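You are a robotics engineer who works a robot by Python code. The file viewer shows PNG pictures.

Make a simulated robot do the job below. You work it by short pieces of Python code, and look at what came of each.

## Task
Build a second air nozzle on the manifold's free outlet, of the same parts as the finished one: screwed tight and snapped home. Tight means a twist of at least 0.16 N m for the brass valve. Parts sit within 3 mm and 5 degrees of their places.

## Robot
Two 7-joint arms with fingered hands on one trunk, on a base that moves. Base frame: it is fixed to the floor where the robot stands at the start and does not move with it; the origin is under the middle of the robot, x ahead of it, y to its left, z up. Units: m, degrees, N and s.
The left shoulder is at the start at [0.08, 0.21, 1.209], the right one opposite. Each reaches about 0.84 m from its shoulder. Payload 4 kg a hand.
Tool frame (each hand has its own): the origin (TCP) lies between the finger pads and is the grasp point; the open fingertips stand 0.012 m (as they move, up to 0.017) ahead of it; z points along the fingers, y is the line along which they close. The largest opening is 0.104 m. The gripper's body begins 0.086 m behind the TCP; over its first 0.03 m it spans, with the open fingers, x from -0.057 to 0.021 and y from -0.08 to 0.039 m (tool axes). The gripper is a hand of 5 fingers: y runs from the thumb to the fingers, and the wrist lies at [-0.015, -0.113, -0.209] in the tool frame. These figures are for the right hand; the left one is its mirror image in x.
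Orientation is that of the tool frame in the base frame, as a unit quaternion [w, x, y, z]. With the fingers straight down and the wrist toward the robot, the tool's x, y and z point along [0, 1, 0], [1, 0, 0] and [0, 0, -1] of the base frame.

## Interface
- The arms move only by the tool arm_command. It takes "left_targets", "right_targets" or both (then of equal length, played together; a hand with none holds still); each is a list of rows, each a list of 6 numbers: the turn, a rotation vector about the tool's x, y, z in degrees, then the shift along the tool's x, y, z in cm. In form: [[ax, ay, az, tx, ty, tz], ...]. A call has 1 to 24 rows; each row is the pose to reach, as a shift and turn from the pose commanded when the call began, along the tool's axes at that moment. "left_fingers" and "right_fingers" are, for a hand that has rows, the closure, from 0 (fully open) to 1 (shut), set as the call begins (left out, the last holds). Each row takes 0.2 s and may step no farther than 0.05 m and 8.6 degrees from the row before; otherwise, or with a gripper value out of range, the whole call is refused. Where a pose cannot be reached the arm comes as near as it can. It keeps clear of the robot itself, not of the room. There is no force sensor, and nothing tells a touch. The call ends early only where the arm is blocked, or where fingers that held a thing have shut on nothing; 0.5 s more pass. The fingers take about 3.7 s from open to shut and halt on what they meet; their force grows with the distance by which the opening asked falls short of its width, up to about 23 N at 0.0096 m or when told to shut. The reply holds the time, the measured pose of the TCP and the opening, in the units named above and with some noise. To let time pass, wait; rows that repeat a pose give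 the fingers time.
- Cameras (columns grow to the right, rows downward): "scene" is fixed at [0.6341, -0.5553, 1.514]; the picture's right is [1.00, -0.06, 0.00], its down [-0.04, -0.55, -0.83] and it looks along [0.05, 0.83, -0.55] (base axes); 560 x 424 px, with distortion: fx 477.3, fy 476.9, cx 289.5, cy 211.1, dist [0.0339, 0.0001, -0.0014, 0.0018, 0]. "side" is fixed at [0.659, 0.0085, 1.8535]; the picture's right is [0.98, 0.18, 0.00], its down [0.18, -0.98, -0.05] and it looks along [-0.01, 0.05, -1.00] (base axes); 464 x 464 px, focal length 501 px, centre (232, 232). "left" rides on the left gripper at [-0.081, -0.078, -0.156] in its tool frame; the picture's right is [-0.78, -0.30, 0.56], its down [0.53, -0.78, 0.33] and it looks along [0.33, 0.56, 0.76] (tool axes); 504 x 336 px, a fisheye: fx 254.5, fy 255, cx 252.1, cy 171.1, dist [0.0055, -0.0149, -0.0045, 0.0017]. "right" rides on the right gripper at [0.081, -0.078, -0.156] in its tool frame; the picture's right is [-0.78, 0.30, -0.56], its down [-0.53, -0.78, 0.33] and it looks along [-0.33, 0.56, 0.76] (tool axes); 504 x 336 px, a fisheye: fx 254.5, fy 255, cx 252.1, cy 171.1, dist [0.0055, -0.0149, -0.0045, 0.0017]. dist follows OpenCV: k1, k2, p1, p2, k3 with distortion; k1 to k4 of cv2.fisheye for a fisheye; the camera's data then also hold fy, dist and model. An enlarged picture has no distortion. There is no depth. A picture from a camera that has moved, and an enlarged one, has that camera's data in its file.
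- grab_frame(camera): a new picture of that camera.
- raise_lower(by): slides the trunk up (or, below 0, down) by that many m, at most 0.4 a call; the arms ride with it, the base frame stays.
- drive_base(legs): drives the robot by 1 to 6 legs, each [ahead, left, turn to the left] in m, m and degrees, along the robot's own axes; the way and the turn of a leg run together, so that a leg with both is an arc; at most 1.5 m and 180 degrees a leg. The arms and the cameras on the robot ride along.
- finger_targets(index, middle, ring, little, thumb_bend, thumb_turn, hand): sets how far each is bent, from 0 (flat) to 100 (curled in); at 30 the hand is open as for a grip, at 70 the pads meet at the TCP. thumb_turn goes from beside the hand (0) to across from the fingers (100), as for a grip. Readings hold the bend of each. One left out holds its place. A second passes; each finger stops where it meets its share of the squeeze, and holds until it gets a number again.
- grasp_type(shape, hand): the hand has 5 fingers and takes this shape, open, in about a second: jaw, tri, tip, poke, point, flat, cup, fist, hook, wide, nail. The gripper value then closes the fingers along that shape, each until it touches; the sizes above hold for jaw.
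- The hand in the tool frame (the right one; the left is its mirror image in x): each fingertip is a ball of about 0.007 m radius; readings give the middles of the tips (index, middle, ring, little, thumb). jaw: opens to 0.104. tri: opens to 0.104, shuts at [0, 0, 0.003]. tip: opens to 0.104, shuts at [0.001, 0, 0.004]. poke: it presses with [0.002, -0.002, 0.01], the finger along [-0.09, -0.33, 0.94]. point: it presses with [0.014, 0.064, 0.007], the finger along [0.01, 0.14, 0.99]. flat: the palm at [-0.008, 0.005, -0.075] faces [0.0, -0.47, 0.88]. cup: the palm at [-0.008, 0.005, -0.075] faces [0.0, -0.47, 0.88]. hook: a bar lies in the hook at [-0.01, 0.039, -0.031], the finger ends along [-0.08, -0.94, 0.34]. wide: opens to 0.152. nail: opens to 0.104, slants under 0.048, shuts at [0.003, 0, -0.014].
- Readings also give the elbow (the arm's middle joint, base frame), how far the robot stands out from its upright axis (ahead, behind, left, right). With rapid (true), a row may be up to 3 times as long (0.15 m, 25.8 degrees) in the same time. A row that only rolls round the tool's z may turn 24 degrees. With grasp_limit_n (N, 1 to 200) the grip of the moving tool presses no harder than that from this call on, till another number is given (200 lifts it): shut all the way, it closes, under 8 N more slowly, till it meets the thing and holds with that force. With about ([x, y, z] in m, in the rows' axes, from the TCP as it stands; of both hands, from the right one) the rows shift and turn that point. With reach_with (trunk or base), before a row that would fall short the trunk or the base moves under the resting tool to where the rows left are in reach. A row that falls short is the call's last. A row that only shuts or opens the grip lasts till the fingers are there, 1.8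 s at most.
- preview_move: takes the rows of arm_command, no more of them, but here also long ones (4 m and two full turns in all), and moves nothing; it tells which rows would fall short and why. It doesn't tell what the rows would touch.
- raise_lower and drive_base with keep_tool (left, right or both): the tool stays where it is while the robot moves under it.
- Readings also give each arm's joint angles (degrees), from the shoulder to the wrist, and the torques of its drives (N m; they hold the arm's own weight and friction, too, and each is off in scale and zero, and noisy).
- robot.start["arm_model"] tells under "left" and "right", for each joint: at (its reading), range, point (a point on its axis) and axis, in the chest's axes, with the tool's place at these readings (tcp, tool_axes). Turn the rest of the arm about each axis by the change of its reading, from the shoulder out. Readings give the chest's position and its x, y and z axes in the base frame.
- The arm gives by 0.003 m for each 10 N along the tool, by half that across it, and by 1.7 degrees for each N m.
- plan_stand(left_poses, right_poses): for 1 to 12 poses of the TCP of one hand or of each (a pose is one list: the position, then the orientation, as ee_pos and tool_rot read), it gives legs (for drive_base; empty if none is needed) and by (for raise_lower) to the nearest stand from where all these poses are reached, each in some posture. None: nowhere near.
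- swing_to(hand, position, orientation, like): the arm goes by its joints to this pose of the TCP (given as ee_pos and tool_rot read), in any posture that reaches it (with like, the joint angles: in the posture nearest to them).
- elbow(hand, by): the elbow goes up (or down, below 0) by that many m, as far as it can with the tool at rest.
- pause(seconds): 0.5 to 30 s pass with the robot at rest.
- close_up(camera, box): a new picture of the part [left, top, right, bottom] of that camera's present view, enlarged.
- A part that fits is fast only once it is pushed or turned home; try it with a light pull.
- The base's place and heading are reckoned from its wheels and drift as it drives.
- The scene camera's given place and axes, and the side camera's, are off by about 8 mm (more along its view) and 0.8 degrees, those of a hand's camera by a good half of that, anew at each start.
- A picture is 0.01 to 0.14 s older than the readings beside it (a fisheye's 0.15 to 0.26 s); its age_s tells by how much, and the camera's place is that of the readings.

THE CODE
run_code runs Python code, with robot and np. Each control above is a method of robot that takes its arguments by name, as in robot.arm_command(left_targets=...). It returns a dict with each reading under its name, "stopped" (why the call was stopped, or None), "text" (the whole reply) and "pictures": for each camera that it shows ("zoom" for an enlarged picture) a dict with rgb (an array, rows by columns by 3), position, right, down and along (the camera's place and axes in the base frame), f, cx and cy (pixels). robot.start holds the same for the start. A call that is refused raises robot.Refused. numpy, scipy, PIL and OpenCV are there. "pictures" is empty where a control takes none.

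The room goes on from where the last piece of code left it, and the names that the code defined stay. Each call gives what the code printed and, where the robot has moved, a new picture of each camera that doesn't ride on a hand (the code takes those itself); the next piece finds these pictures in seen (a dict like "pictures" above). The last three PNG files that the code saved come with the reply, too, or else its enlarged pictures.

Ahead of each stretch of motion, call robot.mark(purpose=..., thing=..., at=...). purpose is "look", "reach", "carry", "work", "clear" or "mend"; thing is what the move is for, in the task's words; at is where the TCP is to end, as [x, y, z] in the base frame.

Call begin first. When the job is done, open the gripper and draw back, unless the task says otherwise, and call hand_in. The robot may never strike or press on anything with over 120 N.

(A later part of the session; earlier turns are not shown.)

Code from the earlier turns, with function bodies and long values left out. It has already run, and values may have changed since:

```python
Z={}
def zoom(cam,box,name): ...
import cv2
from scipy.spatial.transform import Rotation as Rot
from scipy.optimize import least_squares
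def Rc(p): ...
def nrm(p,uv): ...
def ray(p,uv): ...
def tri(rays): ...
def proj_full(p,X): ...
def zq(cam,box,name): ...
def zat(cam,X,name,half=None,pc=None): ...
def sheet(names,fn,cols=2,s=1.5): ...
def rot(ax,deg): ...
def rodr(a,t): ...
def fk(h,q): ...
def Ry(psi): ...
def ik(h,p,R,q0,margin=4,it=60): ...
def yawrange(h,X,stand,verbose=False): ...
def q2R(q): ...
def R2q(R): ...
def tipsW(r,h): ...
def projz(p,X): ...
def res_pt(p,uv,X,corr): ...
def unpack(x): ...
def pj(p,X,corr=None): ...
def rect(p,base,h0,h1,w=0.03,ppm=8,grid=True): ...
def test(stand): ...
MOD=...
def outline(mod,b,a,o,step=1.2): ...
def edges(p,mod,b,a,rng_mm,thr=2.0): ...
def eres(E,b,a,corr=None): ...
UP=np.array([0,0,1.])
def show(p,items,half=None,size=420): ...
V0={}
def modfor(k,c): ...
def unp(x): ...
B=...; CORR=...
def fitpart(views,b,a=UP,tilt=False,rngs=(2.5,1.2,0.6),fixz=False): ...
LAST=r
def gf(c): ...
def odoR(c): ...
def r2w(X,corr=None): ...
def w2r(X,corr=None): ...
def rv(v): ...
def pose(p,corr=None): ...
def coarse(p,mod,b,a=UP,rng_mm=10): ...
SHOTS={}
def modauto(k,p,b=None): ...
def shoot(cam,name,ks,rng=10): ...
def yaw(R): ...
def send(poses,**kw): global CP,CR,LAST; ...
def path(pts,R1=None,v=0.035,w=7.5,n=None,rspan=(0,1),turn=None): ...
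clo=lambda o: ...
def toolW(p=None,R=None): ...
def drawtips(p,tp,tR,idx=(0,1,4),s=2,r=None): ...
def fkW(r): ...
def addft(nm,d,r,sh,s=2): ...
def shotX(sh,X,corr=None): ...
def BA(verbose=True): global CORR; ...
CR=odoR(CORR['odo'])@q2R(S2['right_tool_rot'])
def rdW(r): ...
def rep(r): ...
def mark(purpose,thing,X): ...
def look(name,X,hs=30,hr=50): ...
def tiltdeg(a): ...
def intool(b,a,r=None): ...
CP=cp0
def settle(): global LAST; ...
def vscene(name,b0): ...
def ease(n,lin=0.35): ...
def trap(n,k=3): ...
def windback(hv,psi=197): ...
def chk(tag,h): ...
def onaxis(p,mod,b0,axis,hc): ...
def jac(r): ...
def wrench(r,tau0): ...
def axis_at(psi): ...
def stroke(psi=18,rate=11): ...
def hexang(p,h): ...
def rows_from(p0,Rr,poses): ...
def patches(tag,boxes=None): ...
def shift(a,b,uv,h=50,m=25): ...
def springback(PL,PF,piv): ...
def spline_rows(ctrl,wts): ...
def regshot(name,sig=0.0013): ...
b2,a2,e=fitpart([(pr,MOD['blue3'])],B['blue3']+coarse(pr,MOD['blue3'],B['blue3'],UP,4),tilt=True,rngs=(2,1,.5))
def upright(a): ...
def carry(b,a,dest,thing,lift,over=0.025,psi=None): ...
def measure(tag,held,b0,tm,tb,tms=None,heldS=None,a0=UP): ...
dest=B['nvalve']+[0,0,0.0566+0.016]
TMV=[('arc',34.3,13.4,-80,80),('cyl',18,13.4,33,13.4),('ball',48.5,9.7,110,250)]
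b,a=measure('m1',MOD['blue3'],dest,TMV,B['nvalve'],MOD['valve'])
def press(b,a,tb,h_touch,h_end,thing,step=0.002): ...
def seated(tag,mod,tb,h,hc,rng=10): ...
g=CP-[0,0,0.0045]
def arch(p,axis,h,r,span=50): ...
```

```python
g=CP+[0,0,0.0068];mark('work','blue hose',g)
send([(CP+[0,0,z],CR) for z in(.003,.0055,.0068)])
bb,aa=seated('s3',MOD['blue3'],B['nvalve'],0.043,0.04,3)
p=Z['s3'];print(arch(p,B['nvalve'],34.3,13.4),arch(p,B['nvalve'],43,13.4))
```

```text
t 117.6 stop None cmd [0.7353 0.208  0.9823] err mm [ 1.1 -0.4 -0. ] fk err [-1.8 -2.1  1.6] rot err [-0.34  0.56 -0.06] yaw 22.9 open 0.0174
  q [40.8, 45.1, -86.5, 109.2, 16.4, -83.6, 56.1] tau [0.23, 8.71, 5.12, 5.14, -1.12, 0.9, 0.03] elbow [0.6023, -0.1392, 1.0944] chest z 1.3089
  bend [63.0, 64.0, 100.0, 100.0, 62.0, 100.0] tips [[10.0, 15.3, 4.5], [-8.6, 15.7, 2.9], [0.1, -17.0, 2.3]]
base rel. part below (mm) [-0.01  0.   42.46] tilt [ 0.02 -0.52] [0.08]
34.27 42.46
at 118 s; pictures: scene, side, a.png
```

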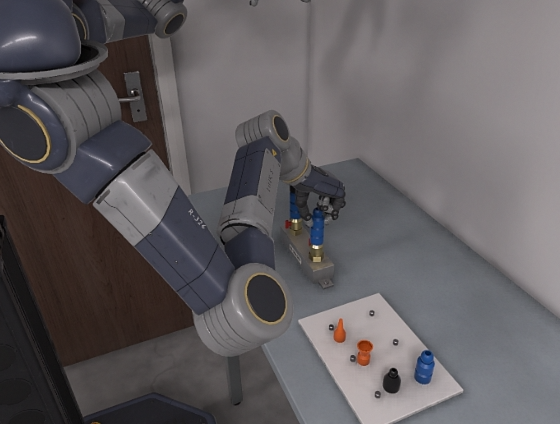

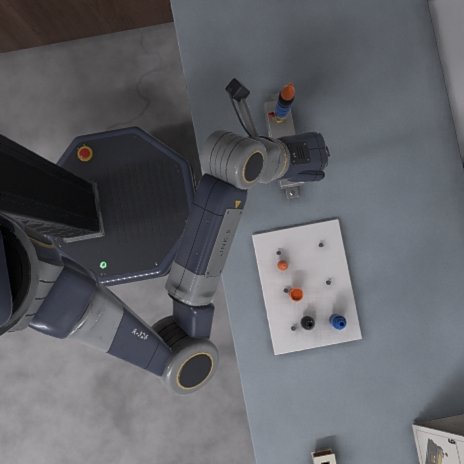

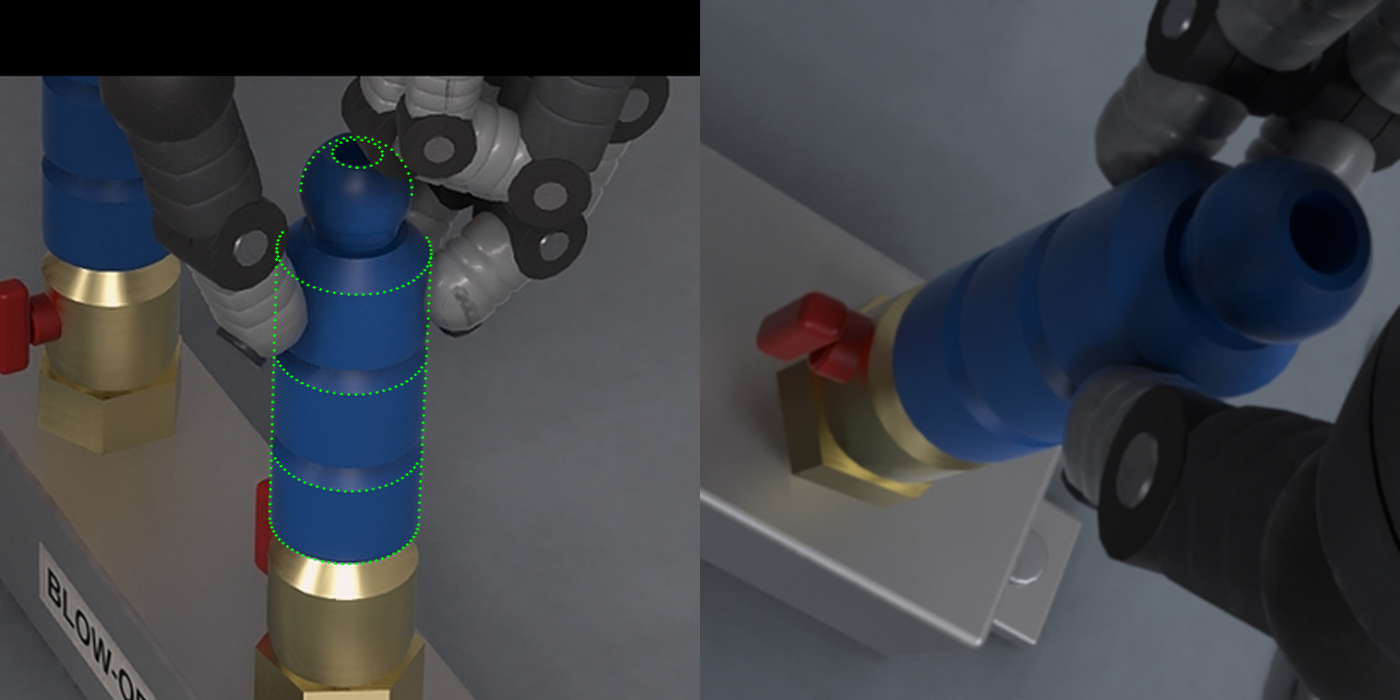

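```python
B['nblue']=B['nvalve']+[0,0,0.04246]
def leave_to(tgt,psi,thing,held,open_,rise=0.04):
    pre=[CP+[0,0,rise*f] for f in(0.15,0.5,1.0)];y0=yaw(CR)
    n=max(int(np.ceil(abs(psi-y0)/8.2))+4,int(np.linalg.norm(tgt-CP)/0.028)+3)
    pts=pre+spline_rows([pre[-1],pre[-1]+[0,0,0.03],tgt+[0,0,0.09],tgt],[.8]+[1]*(n-5)+[.85,.65,.45,.2])
    inc=np.array([0,0,.4]+[1]*(n-4)+[.6,.2,0,0]);ang=y0+(psi-y0)*np.cumsum(inc)/inc.sum()
    v=Rot.from_matrix(CR@Ry(y0).T).as_rotvec();fr=1-np.cumsum(inc)/inc.sum()
    poses=[(p,rv(v*f)@Ry(a)) for p,a,f in zip(pts,ang,fr)]
    txt=robot.preview_move(right_targets=rows_from(CP,CR,(poses+[(tgt-[0,0,0.047],Ry(psi))])[-24:]))['text'];print(len(poses),txt[:300]);assert txt.startswith('every')
    mark('clear',held,CP);send([(CP.copy(),CR)],right_fingers=clo(open_))
    mark('reach',thing,tgt);send(poses)
leave_to(B['black']+[0,0,0.063],-80,'black reducer','blue hose',0.039)
settle();S5=LAST
ims=shoot('right','r5',['black','blue2','tip'],5)
regshot('r5');tp=shotX('r5',S5['right_ee_pos']);print('tcp-cmd',(tp-CP)*1e3)
ps,pr=look('p3',CP-[0,0,0.015],50,70);pr['shot']='r5'
sheet([drawtips(ps,CP,CR,s=1.5),drawtips(pr,CP,CR,s=1.5)],'a.png',2,1);sheet(ims,'b.png',3,1)
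```

```text
20 every row is in reach
right fingertips at the last pose, as now bent (base frame): [[0.833, -0.093, 0.87], [0.814, -0.097, 0.871], [0.795, -0.08, 0.94], [0.783, -0.081, 0.945], [0.817, -0.063, 0.871]]
t 119.1 stop None cmd [0.7353 0.208  0.9823] err mm [ 0.6 -1.8  2.5] fk err [-2.4 -1.7  3. ] rot err [ 0.07  0.15 -0.06] yaw 22.9 open 0.0383
  q [41.2, 44.8, -86.8, 109.6, 15.8, -83.2, 56.2] tau [-0.24, 7.19, 3.81, 3.86, -0.64, 0.56, 0.05] elbow [0.5995, -0.1386, 1.0947] chest z 1.3091
  bend [55.0, 55.0, 97.0, 98.0, 55.0, 100.0] tips [[8.5, 25.2, 4.1], [-8.1, 27.1, 3.4], [0.2, -27.8, 3.0]]
t 124.3 stop None cmd [ 0.8237 -0.0833  0.9192] err mm [ 0.3 -0.   0.8] fk err [-2.8 -2.2  3. ] rot err [ 0.13 -0.22  0.04] yaw -80.0 open 0.0386
  q [56.5, 52.7, -87.1, 83.6, 21.8, -109.7, 122.1] tau [-0.7, 11.12, 4.03, 2.57, -0.52, -0.52, -0.05] elbow [0.5916, -0.2039, 1.1264] chest z 1.3103
  bend [55.0, 55.0, 95.0, 96.0, 55.0, 100.0] tips [[8.5, 25.2, 4.1], [-8.1, 27.1, 3.4], [0.2, -27.8, 3.0]]
t 124.8 stop None cmd [ 0.8237 -0.0833  0.9192] err mm [ 0.5 -0.   0.8] fk err [-2.5 -2.2  3.3] rot err [ 0.13 -0.22  0.04] yaw -80.0 open 0.0386
  q [56.5, 52.7, -87.0, 83.6, 21.8, -109.7, 122.0] tau [-0.4, 10.57, 3.99, 3.04, -0.63, -0.43, 0.02] elbow [0.5916, -0.2039, 1.1264] chest z 1.3103
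  bend [55.0, 55.0, 95.0, 96.0, 55.0, 100.0] tips [[8.5, 25.2, 4.1], [-8.1, 27.1, 3.4], [0.2, -27.8, 3.0]]
r5 black [-0.3  0.   0. ] [0.11]
r5 blue2 [ 0.1  0.1 -0.2] [0.13]
numpy/_core/fromnumeric.py:3860: RuntimeWarning: Mean of empty slice.
  return _methods._mean(a, axis=axis, dtype=dtype,
numpy/_core/_methods.py:144: RuntimeWarning: invalid value encountered in scalar divide
  ret = ret.dtype.type(ret / rcount)
r5 tip [ 6.9 -1.2 -1.1] [nan]
r5 [-0.1148 -0.4638 -0.9753 -0.0008 -0.3253  0.0109]
tcp-cmd [ 0.3722 -0.4854 -0.1739]
0 [512.4 359.7] ppm 4.25
1 [450.7 378.6] ppm 4.28
4 [389.7 190.4] ppm 4.02
0 [430.8 172.8] ppm 6.12
1 [513.2 213.3] ppm 5.94
4 [366.7 506.9] ppm 7.09
at 125 s; pictures: scene, side, a.png, b.png
```

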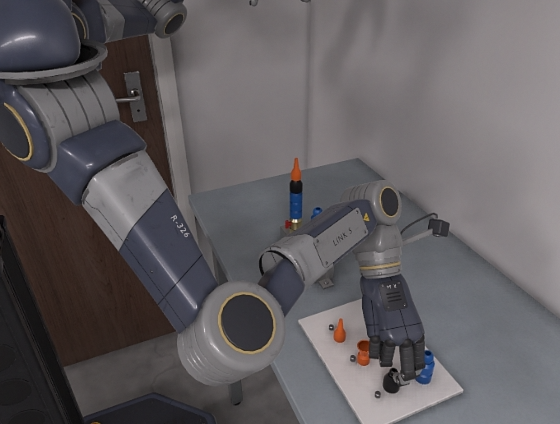

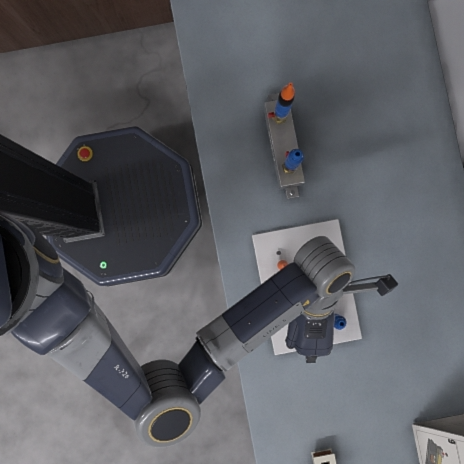

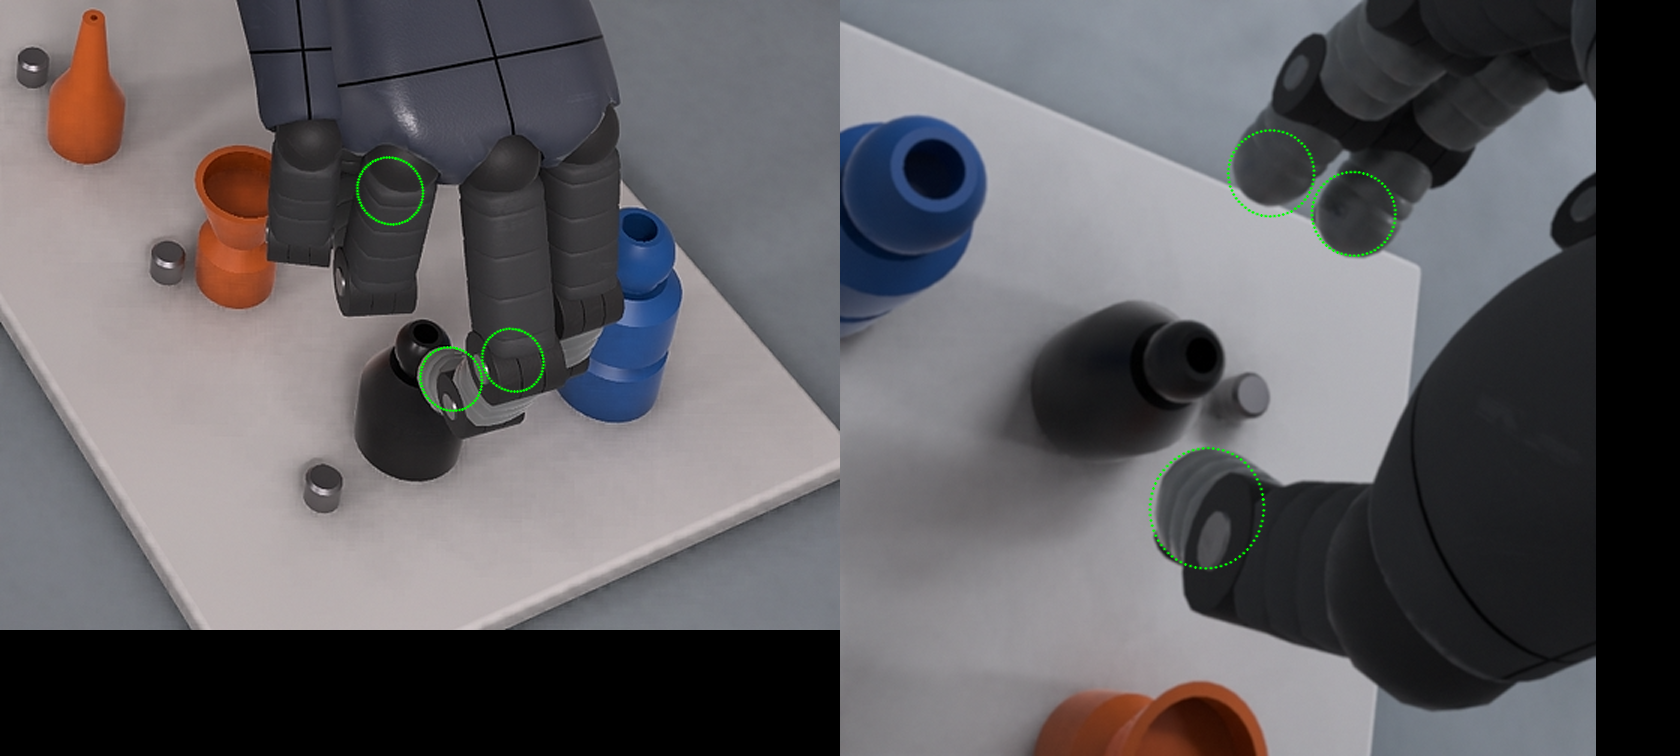

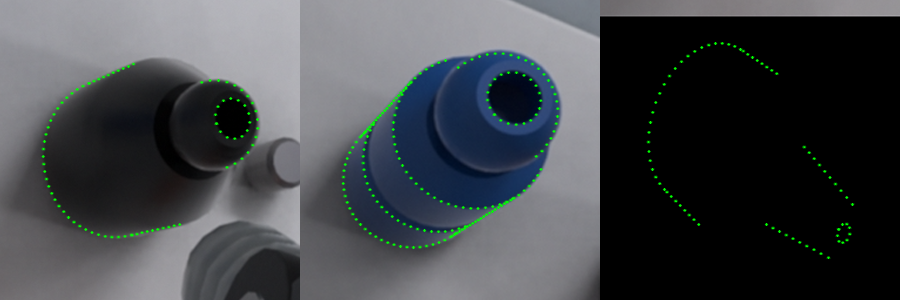

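```python
SHOTS['r5'].pop(2)
p,_=zat('side',B['nblue']+[0,0,.04],'nb_side');m=modfor('blue3','side')[1:]
bs,_,e=fitpart([(p,m)],B['nblue'],fixz=True,rngs=(1.5,.6));print('hose top off axis',(bs-B['nblue'])*1e3,e);im0=show(p,[(m,bs,UP)],size=500)
g=B['black']+[-0.0002,0.0003,0.016]
mark('reach','black reducer',g)
send(path([g],None,v=0.016))
send([(CP.copy(),CR)],right_fingers=1.0)
ps,pr=look('g3',CP,35,55)
b2,a2,e=fitpart([(pr,MOD['black'])],B['black']+coarse(pr,MOD['black'],B['black'],UP,4),tilt=True,rngs=(2,1,.5));print((b2-B['black'])*1e3,tiltdeg(a2),e)
sheet([im0,show(ps,[(MOD['black'],B['black'],UP)],half=200,size=500),show(pr,[(MOD['black'],b2,a2)],half=180,size=500)],'a.png',3,1)
```

```text
hose top off axis [-0.0479  0.0286  0.    ] [0.1]
t 125.9 stop None cmd [ 0.8235 -0.083   0.8722] err mm [ 0.4 -2.2  1.6] fk err [-1.3 -2.1  2.6] rot err [ 0.01 -0.11  0.04] yaw -80.0 open 0.0386
  q [56.1, 49.5, -90.3, 77.9, 19.7, -103.2, 123.8] tau [-0.61, 10.54, 3.44, 2.76, -0.65, -0.42, 0.1] elbow [0.5851, -0.1957, 1.1148] chest z 1.3083
  bend [55.0, 55.0, 95.0, 96.0, 55.0, 100.0] tips [[8.5, 25.2, 4.1], [-8.1, 27.1, 3.4], [0.2, -27.8, 3.0]]
t 127.6 stop None cmd [ 0.8235 -0.083   0.8722] err mm [ 0.5 -2.   2.1] fk err [-1.1 -2.3  3.1] rot err [ 0.02 -0.23  0.04] yaw -80.0 open 0.0157
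  q [56.2, 49.5, -90.2, 78.0, 19.7, -103.2, 123.8] tau [-0.46, 10.16, 3.41, 2.92, -0.52, -0.59, 0.03] elbow [0.5851, -0.1957, 1.1148] chest z 1.3083
  bend [64.0, 64.0, 99.0, 100.0, 62.0, 100.0] tips [[9.6, 14.9, 5.9], [-8.5, 15.0, 3.5], [-0.9, -18.3, 1.6]]
[-1.1479  1.0682  2.0894] [ 0.97 -1.05] [0.08]
at 128 s; pictures: scene, side, a.png
```

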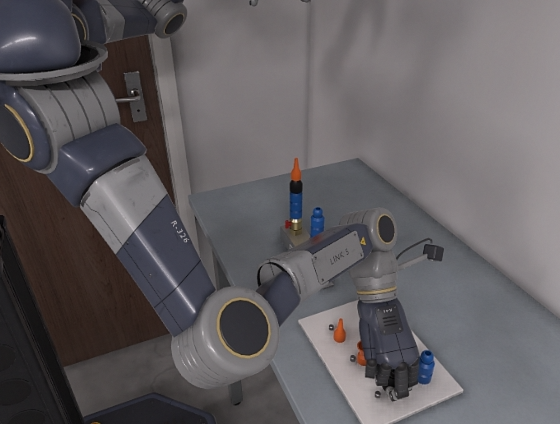

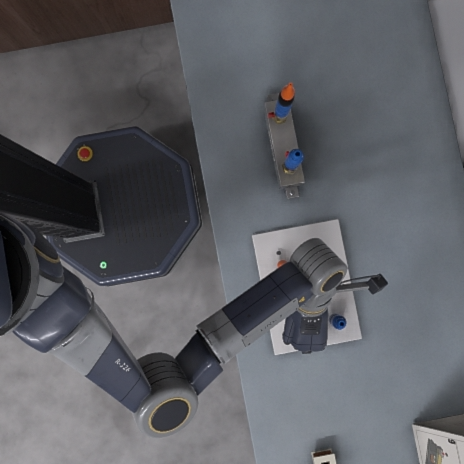

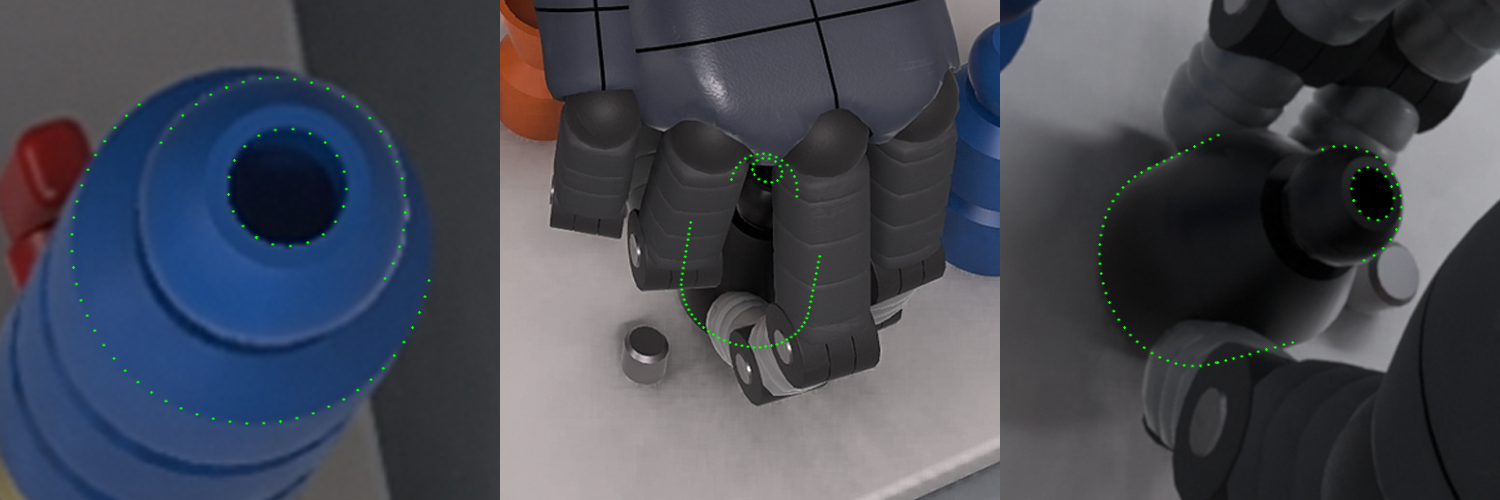

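```python
dest=B['nblue']+[0,0,0.079+0.018]
carry(B['black'],UP,dest,'black reducer',0.19,0.035,psi=20);settle()
TMB=[('arc',0,13.4,-70,70),('cyl',1,13.4,58,13.4),('arc',16.3,13.4,-70,70),('arc',37.5,13.4,-70,70),('arc',58.8,13.4,-85,85)]
b,a=measure('m2',MOD['black'],dest,TMB,B['nblue'],MOD['blue3'],MOD['black'][:2])
```

```text
t 132.7 stop None cmd [0.7358 0.2092 1.0399] err mm [-0.6  0.9  1.2] fk err [-2.2 -1.4  3.6] rot err [-0.19  0.13  0.14] yaw 20.1 open 0.015
  q [34.4, 69.9, -89.6, 111.4, 35.5, -87.8, 74.2] tau [-0.04, 9.62, 5.08, 1.79, -0.85, 0.3, 0.06] elbow [0.6777, -0.1336, 1.2056] chest z 1.31
  bend [65.0, 65.0, 100.0, 100.0, 62.0, 100.0] tips [[9.2, 13.7, 4.3], [-8.7, 13.7, 3.9], [-2.4, -18.5, 2.5]]
t 133.2 stop None cmd [0.7358 0.2092 1.0399] err mm [-0.5  0.7  1.5] fk err [-2.1 -1.2  4.1] rot err [-0.19  0.13  0.14] yaw 20.1 open 0.015
  q [34.4, 69.9, -89.5, 111.4, 35.5, -87.8, 74.1] tau [-0.26, 9.86, 4.47, 1.53, -0.71, 0.27, 0.0] elbow [0.6776, -0.1321, 1.2041] chest z 1.31
  bend [65.0, 65.0, 100.0, 100.0, 62.0, 100.0] tips [[9.2, 13.7, 4.3], [-8.7, 13.7, 3.9], [-2.4, -18.5, 2.5]]
hand shot shift [0.8577 0.6811 0.6173] [0.06]
scene target off [0.3997 1.5371 0.    ] [0.29]
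hand only [-1.2307  1.1563 97.9704] [0.95 0.98] [0.05]
scene only [ 3.8389 -2.4655 93.6558] [0.95 0.98] [nan]
BOTH [-1.1536  1.123  97.7695] [1.05 0.91] [0.05, nan]
at 133 s; pictures: scene, side, a.png
```

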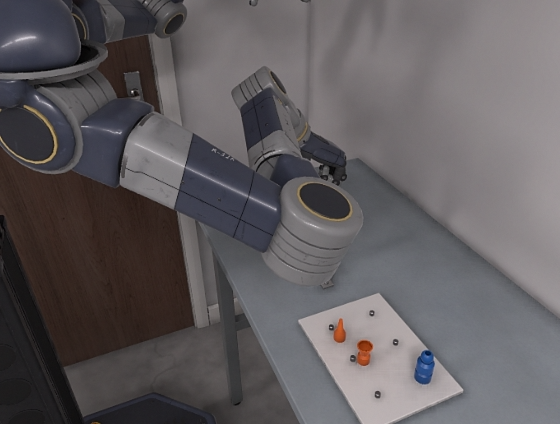

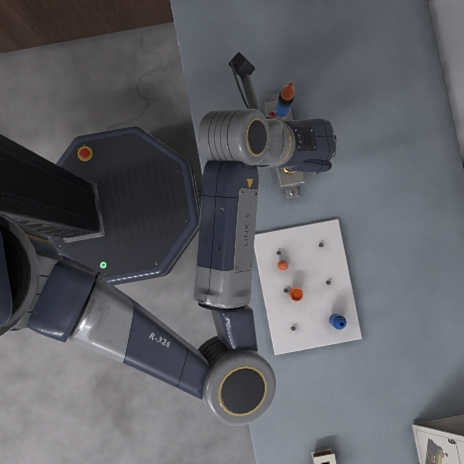

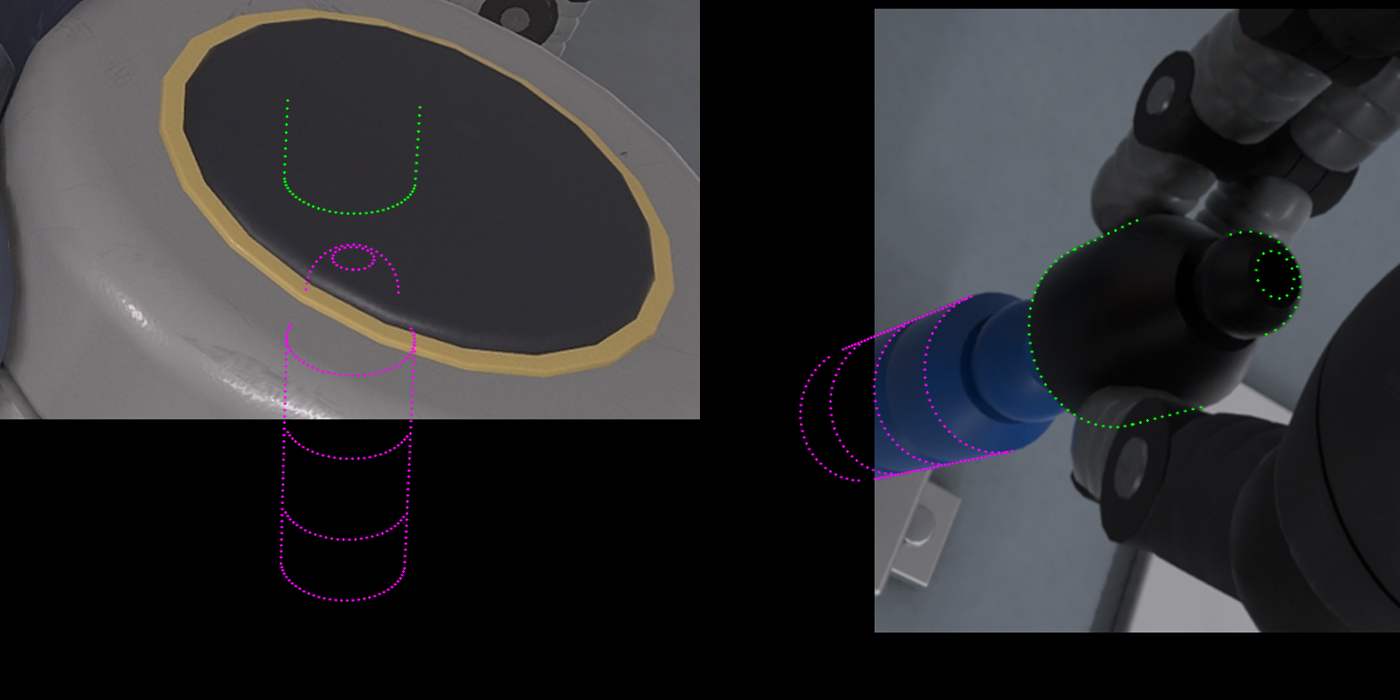

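```python
pr=Z['m2r'];o=pose(pr)[0];d=b-o;b=o+d*(B['nblue'][2]+0.097-o[2])/d[2];print((b-B['nblue'])*1e3)
for p in(V0['fin','scene'],Z['sc_fin']):print('finished',[arch(p,B['fin'],h,r) for h,r in((34.3,13.4),(42.6,13.4),(101.4,13.4),(107,13.4),(136.8,10.45))])
off=press(b,a,B['nblue'],0.078,0.0585,'black reducer',step=0.0022)
def handgap(tag,tm,tb,held,h,r,hc):
    ps,pr=look(tag,tb+[0,0,h/1e3+0.002],32,55);CORR[tag]=np.zeros(6);pr['shot']=tag
    dl=coarse(pr,tm,tb,UP,3);bt,_,e=fitpart([(pr,tm)],tb+dl,fixz=True,rngs=(1.2,.6));CORR[tag][:3]=tb-bt
    b0=tb+[0,0,h/1e3];bh,ah,e2=fitpart([(pr,held)],b0+coarse(pr,held,b0,UP,4),tilt=True,rngs=(1.2,.6))
    o=pose(pr)[0];d=bh-o;t=((tb-o)[:2]@d[:2])/(d[:2]@d[:2]);bb=o+d*t
    print('shot',((tb-bt)*1e3).round(2),e,'held base rel',((bb-tb)*1e3).round(2),tiltdeg(ah),e2,'rim',arch(pr,tb,(bb-tb)[2]*1e3,r))
    sheet([cv2.resize(ps['rgb'],(800,600)),show(pr,[(held,bh,ah),(tm,tb,UP)],half=240,size=600)],'a.png',2,1)
    return ps,pr
ps,pr=handgap('k1',TMB,B['nblue'],MOD['black'],64.4,13.4,0.02)
```

```text
[-0.7092  0.8867 97.    ]
finished [34.45, 42.6, 100.93, 107.43, 136.92]
finished [34.48, 42.59, 100.94, 107.52, 136.91]
t 136.2 stop None cmd [0.7362 0.2081 1.0014] err mm [0.6 1.3 6.4] fk err [-1.5 -1.7  8.5] rot err [ 0.05 -0.18 -0.02] yaw 20.0 open 0.0154
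  q [36.7, 65.3, -95.1, 110.4, 28.0, -83.1, 75.5] tau [-0.27, 6.59, 1.18, 0.98, 0.57, 0.05, -0.01] elbow [0.6675, -0.1428, 1.185] chest z 1.3095
  bend [65.0, 65.0, 100.0, 100.0, 62.0, 100.0] tips [[9.2, 13.7, 4.3], [-7.5, 14.1, 3.2], [-1.0, -19.1, 2.6]]
shot [1.89 1.88 1.03] [0.08] held base rel [ 0.11  0.24 64.91] [ 0.04 -0.26] [0.05] rim 65.08
at 136 s; pictures: scene, side, a.png
```

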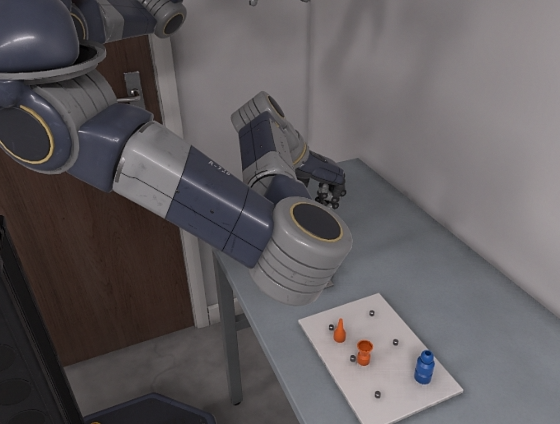

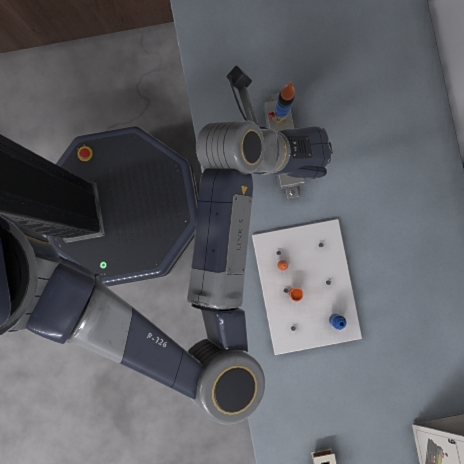

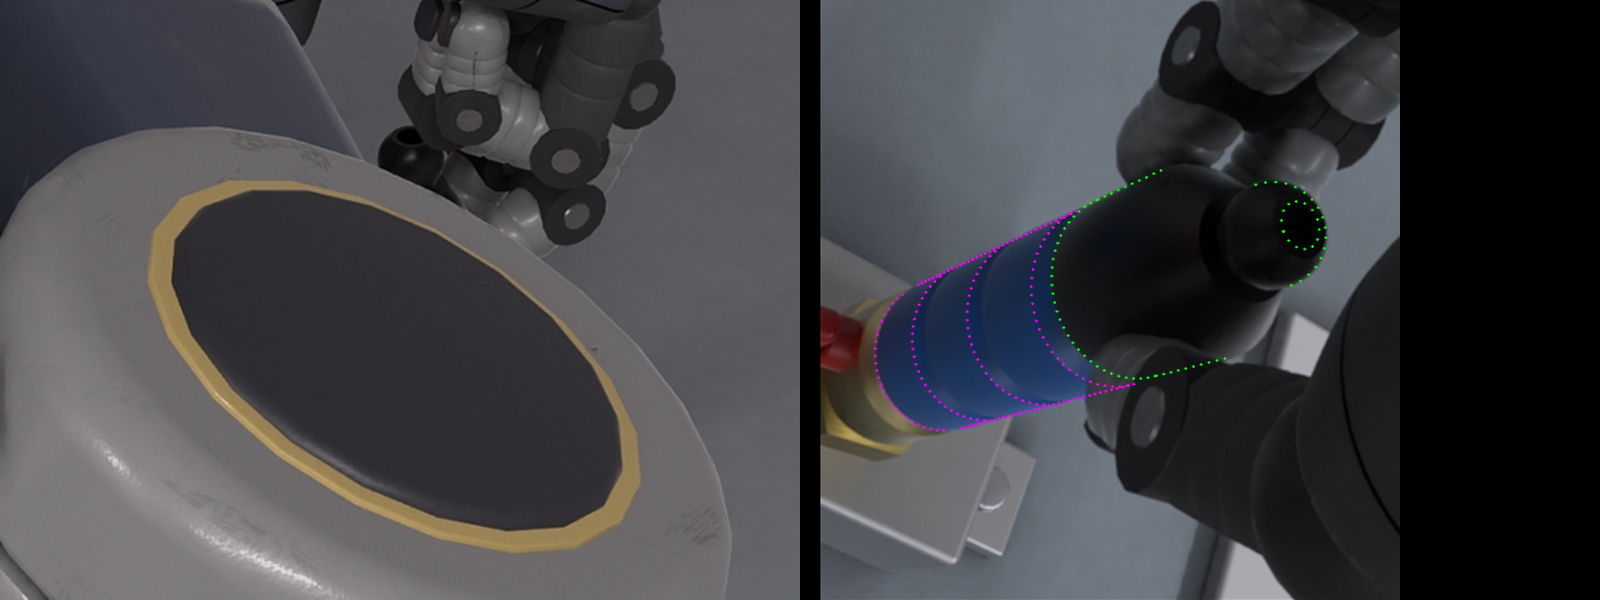

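```python
g=CP+[0,0,0.0072];mark('work','black reducer',g)
send([(CP+[0,0,z],CR) for z in(.003,.0058,.0072)]);settle()
ps,pr=handgap('k2',TMB,B['nblue'],MOD['black'],64.4,13.4,0.02)
m=[('ball',34.2,6.7,-70,70),('arc',39.8,3.0,0,360)]
for n in('k1s','k2s'):print(n,(onaxis(Z[n],m,B['nblue']+[0,0,.0649],B['nblue'],.038)[0]-B['nblue'])*1e3)
```

```text
t 137.2 stop None cmd [0.7362 0.2081 1.0086] err mm [1.  0.1 0.8] fk err [-1.8 -1.7  1.6] rot err [-0.26  0.18 -0.02] yaw 20.0 open 0.0146
  q [36.5, 66.0, -95.1, 110.6, 28.9, -83.4, 75.7] tau [-0.64, 10.78, 5.99, 2.97, -1.32, 0.67, 0.17] elbow [0.6713, -0.1403, 1.1887] chest z 1.309
  bend [65.0, 65.0, 100.0, 100.0, 62.0, 100.0] tips [[9.1, 13.8, 4.0], [-8.8, 13.7, 4.4], [-1.0, -19.1, 2.6]]
t 137.7 stop None cmd [0.7362 0.2081 1.0086] err mm [1.1 0.2 0.8] fk err [-1.9 -1.4  1.7] rot err [-0.26  0.18  0.14] yaw 20.1 open 0.0146
  q [36.5, 66.0, -95.1, 110.6, 28.9, -83.3, 75.7] tau [-0.67, 10.43, 6.49, 3.09, -1.46, 0.75, 0.15] elbow [0.6713, -0.1403, 1.1887] chest z 1.309
  bend [65.0, 65.0, 100.0, 100.0, 62.0, 100.0] tips [[9.1, 13.8, 4.0], [-8.8, 13.7, 4.4], [-1.0, -19.1, 2.6]]
shot [0.93 1.46 0.51] [0.09] held base rel [ 0.11  0.22 65.18] [-0.05 -0.05] [0.05] rim 65.21
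k1s [-0.0479  0.0063 64.6755]
k2s [-0.1828  0.0241 64.5873]
at 138 s; pictures: scene, side, a.png
```

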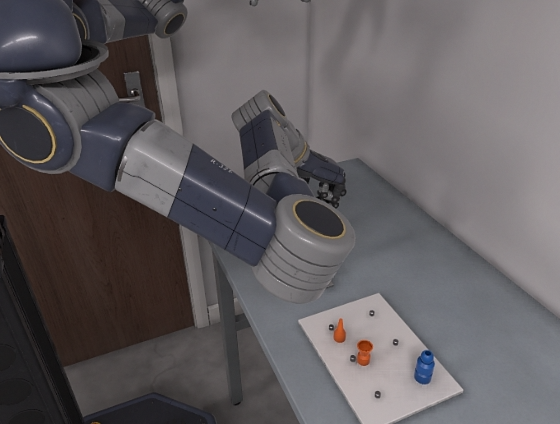

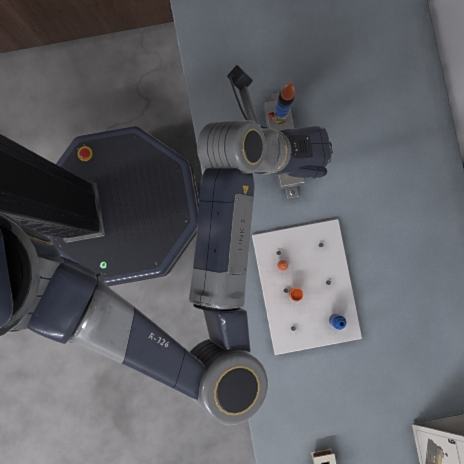

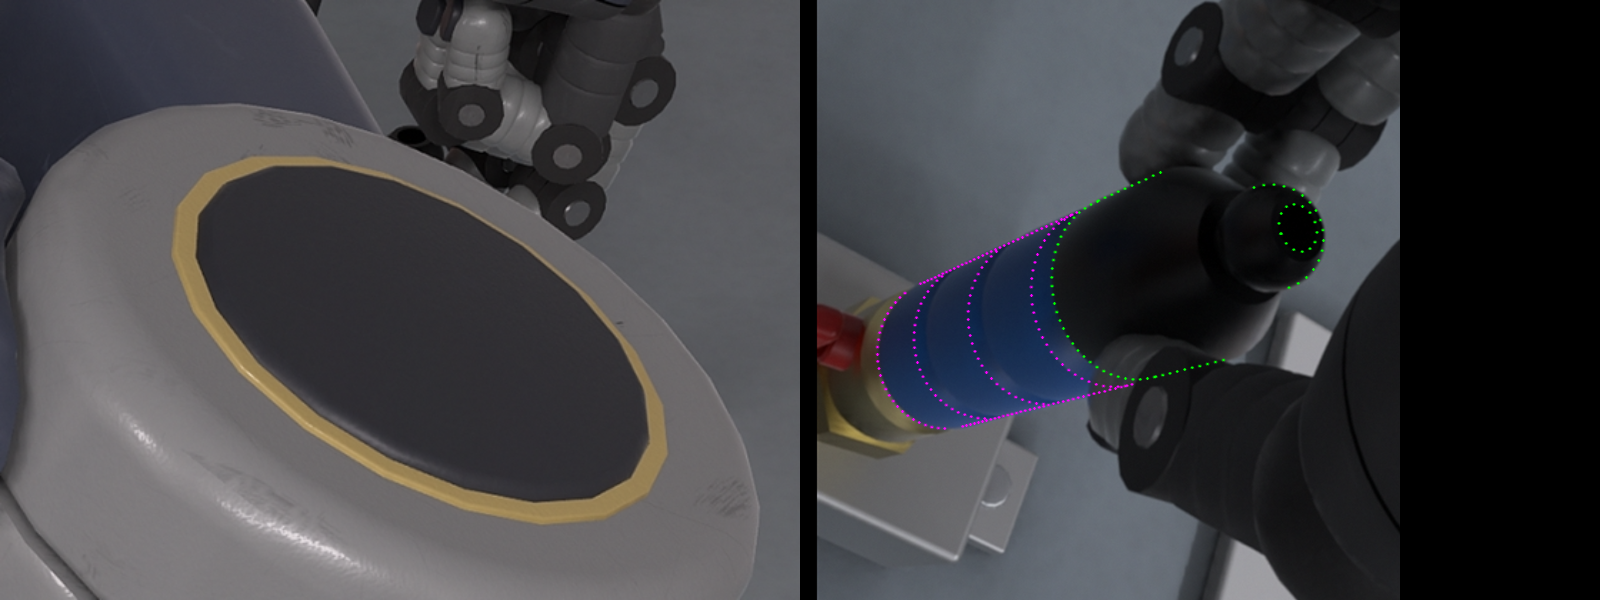

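```python
B['nblack']=B['nblue']+[0,0,0.0648]
leave_to(B['tip']+[0,0,0.064],42,'orange nozzle tip','black reducer',0.037)
settle();S6=LAST
ims=shoot('right','r6',['tip'],5)
regshot('r6');tp=shotX('r6',S6['right_ee_pos']);print('tcp-cmd',(tp-CP)*1e3)
ps,pr=look('p4',CP-[0,0,0.015],45,70);pr['shot']='r6'
sheet([drawtips(ps,CP,CR,s=1.5),drawtips(pr,CP,CR,s=1.5)],'a.png',2,1)
p,_=zat('side',B['nblack']+[0,0,.02],'nk_side');m=[('ball',34.2,6.7,-180,180),('arc',39.8,3.0,0,360),('arc',0,13.4,-70,70)]
bs,_,e=fitpart([(p,m)],B['nblack'],fixz=True,rngs=(1.2,.6));print('reducer off axis',(bs-B['nblack'])*1e3,e)
sheet(ims+[show(p,[(m,bs,UP)],size=300)],'b.png',2,1)
```

```text
13 every row is in reach
right fingertips at the last pose, as now bent (base frame): [[0.758, 0.039, 0.871], [0.769, 0.026, 0.871], [0.767, 0.001, 0.94], [0.774, -0.009, 0.946], [0.74, 0.009, 0.872]]
t 139.2 stop None cmd [0.7362 0.2081 1.0086] err mm [0.8 0.8 2.3] fk err [-1.4 -1.1  5.4] rot err [-0.23  0.02  0.14] yaw 20.1 open 0.0386
  q [36.4, 66.2, -94.8, 110.6, 29.1, -83.5, 75.6] tau [-0.04, 9.14, 4.8, 1.9, -0.81, 0.25, 0.0] elbow [0.6679, -0.1404, 1.1924] chest z 1.3105
  bend [56.0, 56.0, 96.0, 97.0, 54.0, 100.0] tips [[9.6, 26.0, 4.4], [-9.0, 25.1, 4.6], [-0.1, -27.2, 2.6]]
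t 142.2 stop None cmd [0.757  0.0191 0.9202] err mm [1.  1.1 0.7] fk err [-2.3 -2.   2.8] rot err [-0.31  0.14 -0.07] yaw 41.9 open 0.0386
  q [86.1, 64.8, -114.3, 107.7, 49.0, -40.9, 14.0] tau [0.04, 8.12, 4.93, 3.32, -0.12, 0.86, 0.09] elbow [0.5065, -0.3038, 1.1898] chest z 1.3101
  bend [56.0, 56.0, 95.0, 96.0, 54.0, 100.0] tips [[9.6, 26.0, 4.4], [-9.0, 25.1, 4.6], [-0.1, -27.2, 2.6]]
t 142.7 stop None cmd [0.757  0.0191 0.9202] err mm [1.1 1.2 1.1] fk err [-2.2 -1.9  2.9] rot err [-0.31  0.14 -0.07] yaw 41.9 open 0.0386
  q [86.1, 64.8, -114.3, 107.7, 49.0, -40.9, 14.1] tau [-0.57, 7.9, 4.67, 3.15, -0.06, 0.81, 0.1] elbow [0.5065, -0.3038, 1.1898] chest z 1.3101
  bend [56.0, 56.0, 95.0, 96.0, 54.0, 100.0] tips [[9.6, 26.0, 4.4], [-9.0, 25.1, 4.6], [-0.1, -27.2, 2.6]]
r6 tip [0.1 0.5 0.1] [0.1]
r6 [-0.2643 -0.4575  0.2484  0.053   0.0376 -0.0092]
tcp-cmd [0.7865 0.7091 1.356 ]
0 [465.5 205.5] ppm 4.02
1 [522.6 245.7] ppm 4.08
4 [356.9 335.5] ppm 4.22
0 [423.4 163.3] ppm 6.09
1 [506.3 224.8] ppm 5.92
4 [369.3 500.2] ppm 7.05
reducer off axis [-0.0109 -0.1075  0.    ] [0.17]
at 143 s; pictures: scene, side, a.png, b.png
```

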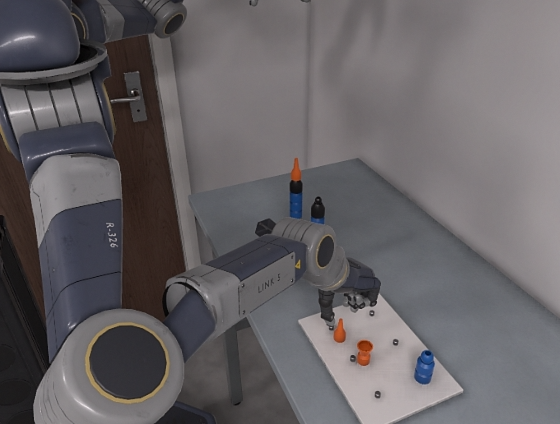

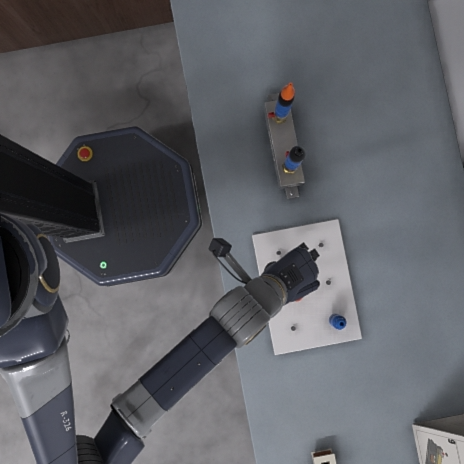

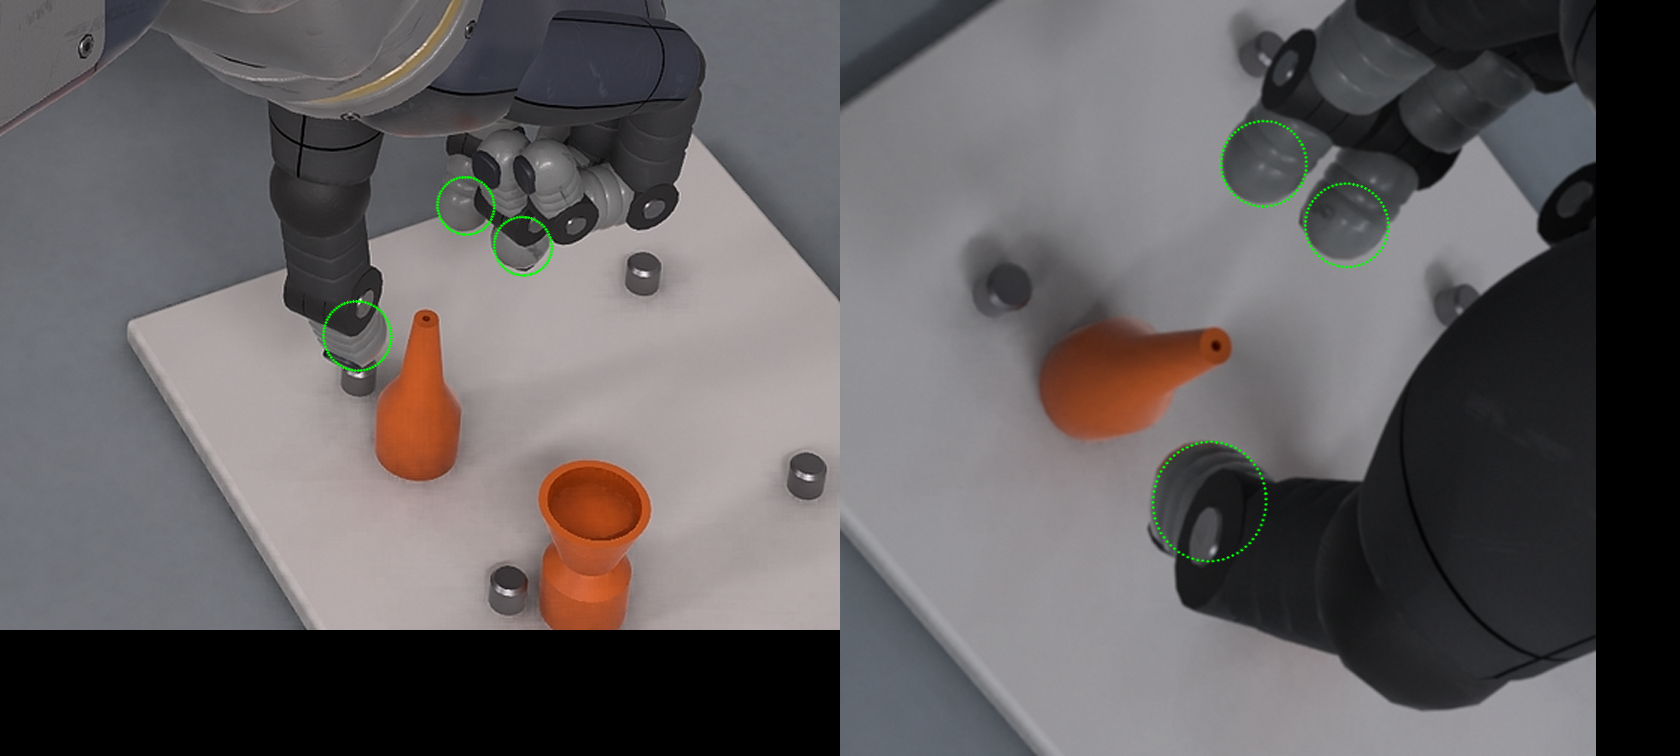

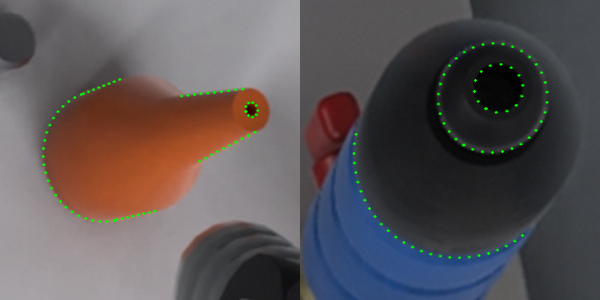

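```python
p,_=zat('scene',(B['nblack']+B['fin']+[0,0,.13])/2,'j2',32)
print('new',[arch(p,B['nvalve'],h,r) for h,r in((101,13.4),(107.3,13.4))],'fin',[arch(p,B['fin'],h,r) for h,r in((101,13.4),(107.3,13.4),(136.9,10.45))])
g=B['tip']+[-0.0003,-0.0004,0.0145]
mark('reach','orange nozzle tip',g)
send(path([g],None,v=0.016),right_fingers=clo(0.031))
send([(CP.copy(),CR)],right_fingers=1.0)
ps,pr=look('g4',CP,30,50)
b,a,e=fitpart([(ps,MOD['tip'])],B['tip'],tilt=True,fixz=True,rngs=(2,1,.5));print((b-B['tip'])*1e3,tiltdeg(a),e)
b2,a2,e=fitpart([(pr,MOD['tip'])],B['tip']+coarse(pr,MOD['tip'],B['tip'],UP,4),tilt=True,rngs=(2,1,.5));print((b2-B['tip'])*1e3,tiltdeg(a2),e)
sheet([Z['j2']['rgb'],show(ps,[(MOD['tip'],b,a)],half=160,size=500),show(pr,[(MOD['tip'],b2,a2)],half=200,size=500)],'a.png',3,1)
```

```text
new [100.87, 107.39] fin [100.9, 107.39, 136.88]
t 144.1 stop None cmd [0.7567 0.0187 0.8707] err mm [-0.1 -0.6  1.4] fk err [-2.5 -2.1  3.2] rot err [-0.31  0.14 -0.07] yaw 41.9 open 0.0306
  q [86.6, 59.2, -118.9, 101.0, 44.6, -35.6, 11.9] tau [0.18, 7.72, 4.53, 3.99, -0.08, 0.91, 0.05] elbow [0.4982, -0.2971, 1.1654] chest z 1.3101
  bend [58.0, 58.0, 95.0, 96.0, 59.0, 100.0] tips [[9.7, 22.9, 4.5], [-9.2, 21.9, 3.2], [-0.2, -23.7, 3.2]]
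t 145.8 stop None cmd [0.7567 0.0187 0.8707] err mm [-0.2 -0.4  1.9] fk err [-2.8 -1.4  3.8] rot err [-0.31  0.14 -0.07] yaw 41.9 open 0.0117
  q [86.6, 59.2, -118.9, 101.1, 44.6, -35.6, 12.0] tau [-0.08, 7.87, 4.01, 3.38, -0.01, 0.74, 0.05] elbow [0.4982, -0.2971, 1.1654] chest z 1.3102
  bend [66.0, 64.0, 98.0, 100.0, 66.0, 100.0] tips [[8.2, 13.2, 4.2], [-9.1, 13.6, 4.4], [1.1, -13.9, 3.3]]
[-0.2935  0.8052  0.    ] [ 1.52 -1.5 ] [0.1]
[-0.2273  0.1632  1.568 ] [2.06 1.78] [0.05]
at 146 s; pictures: scene, side, a.png
```

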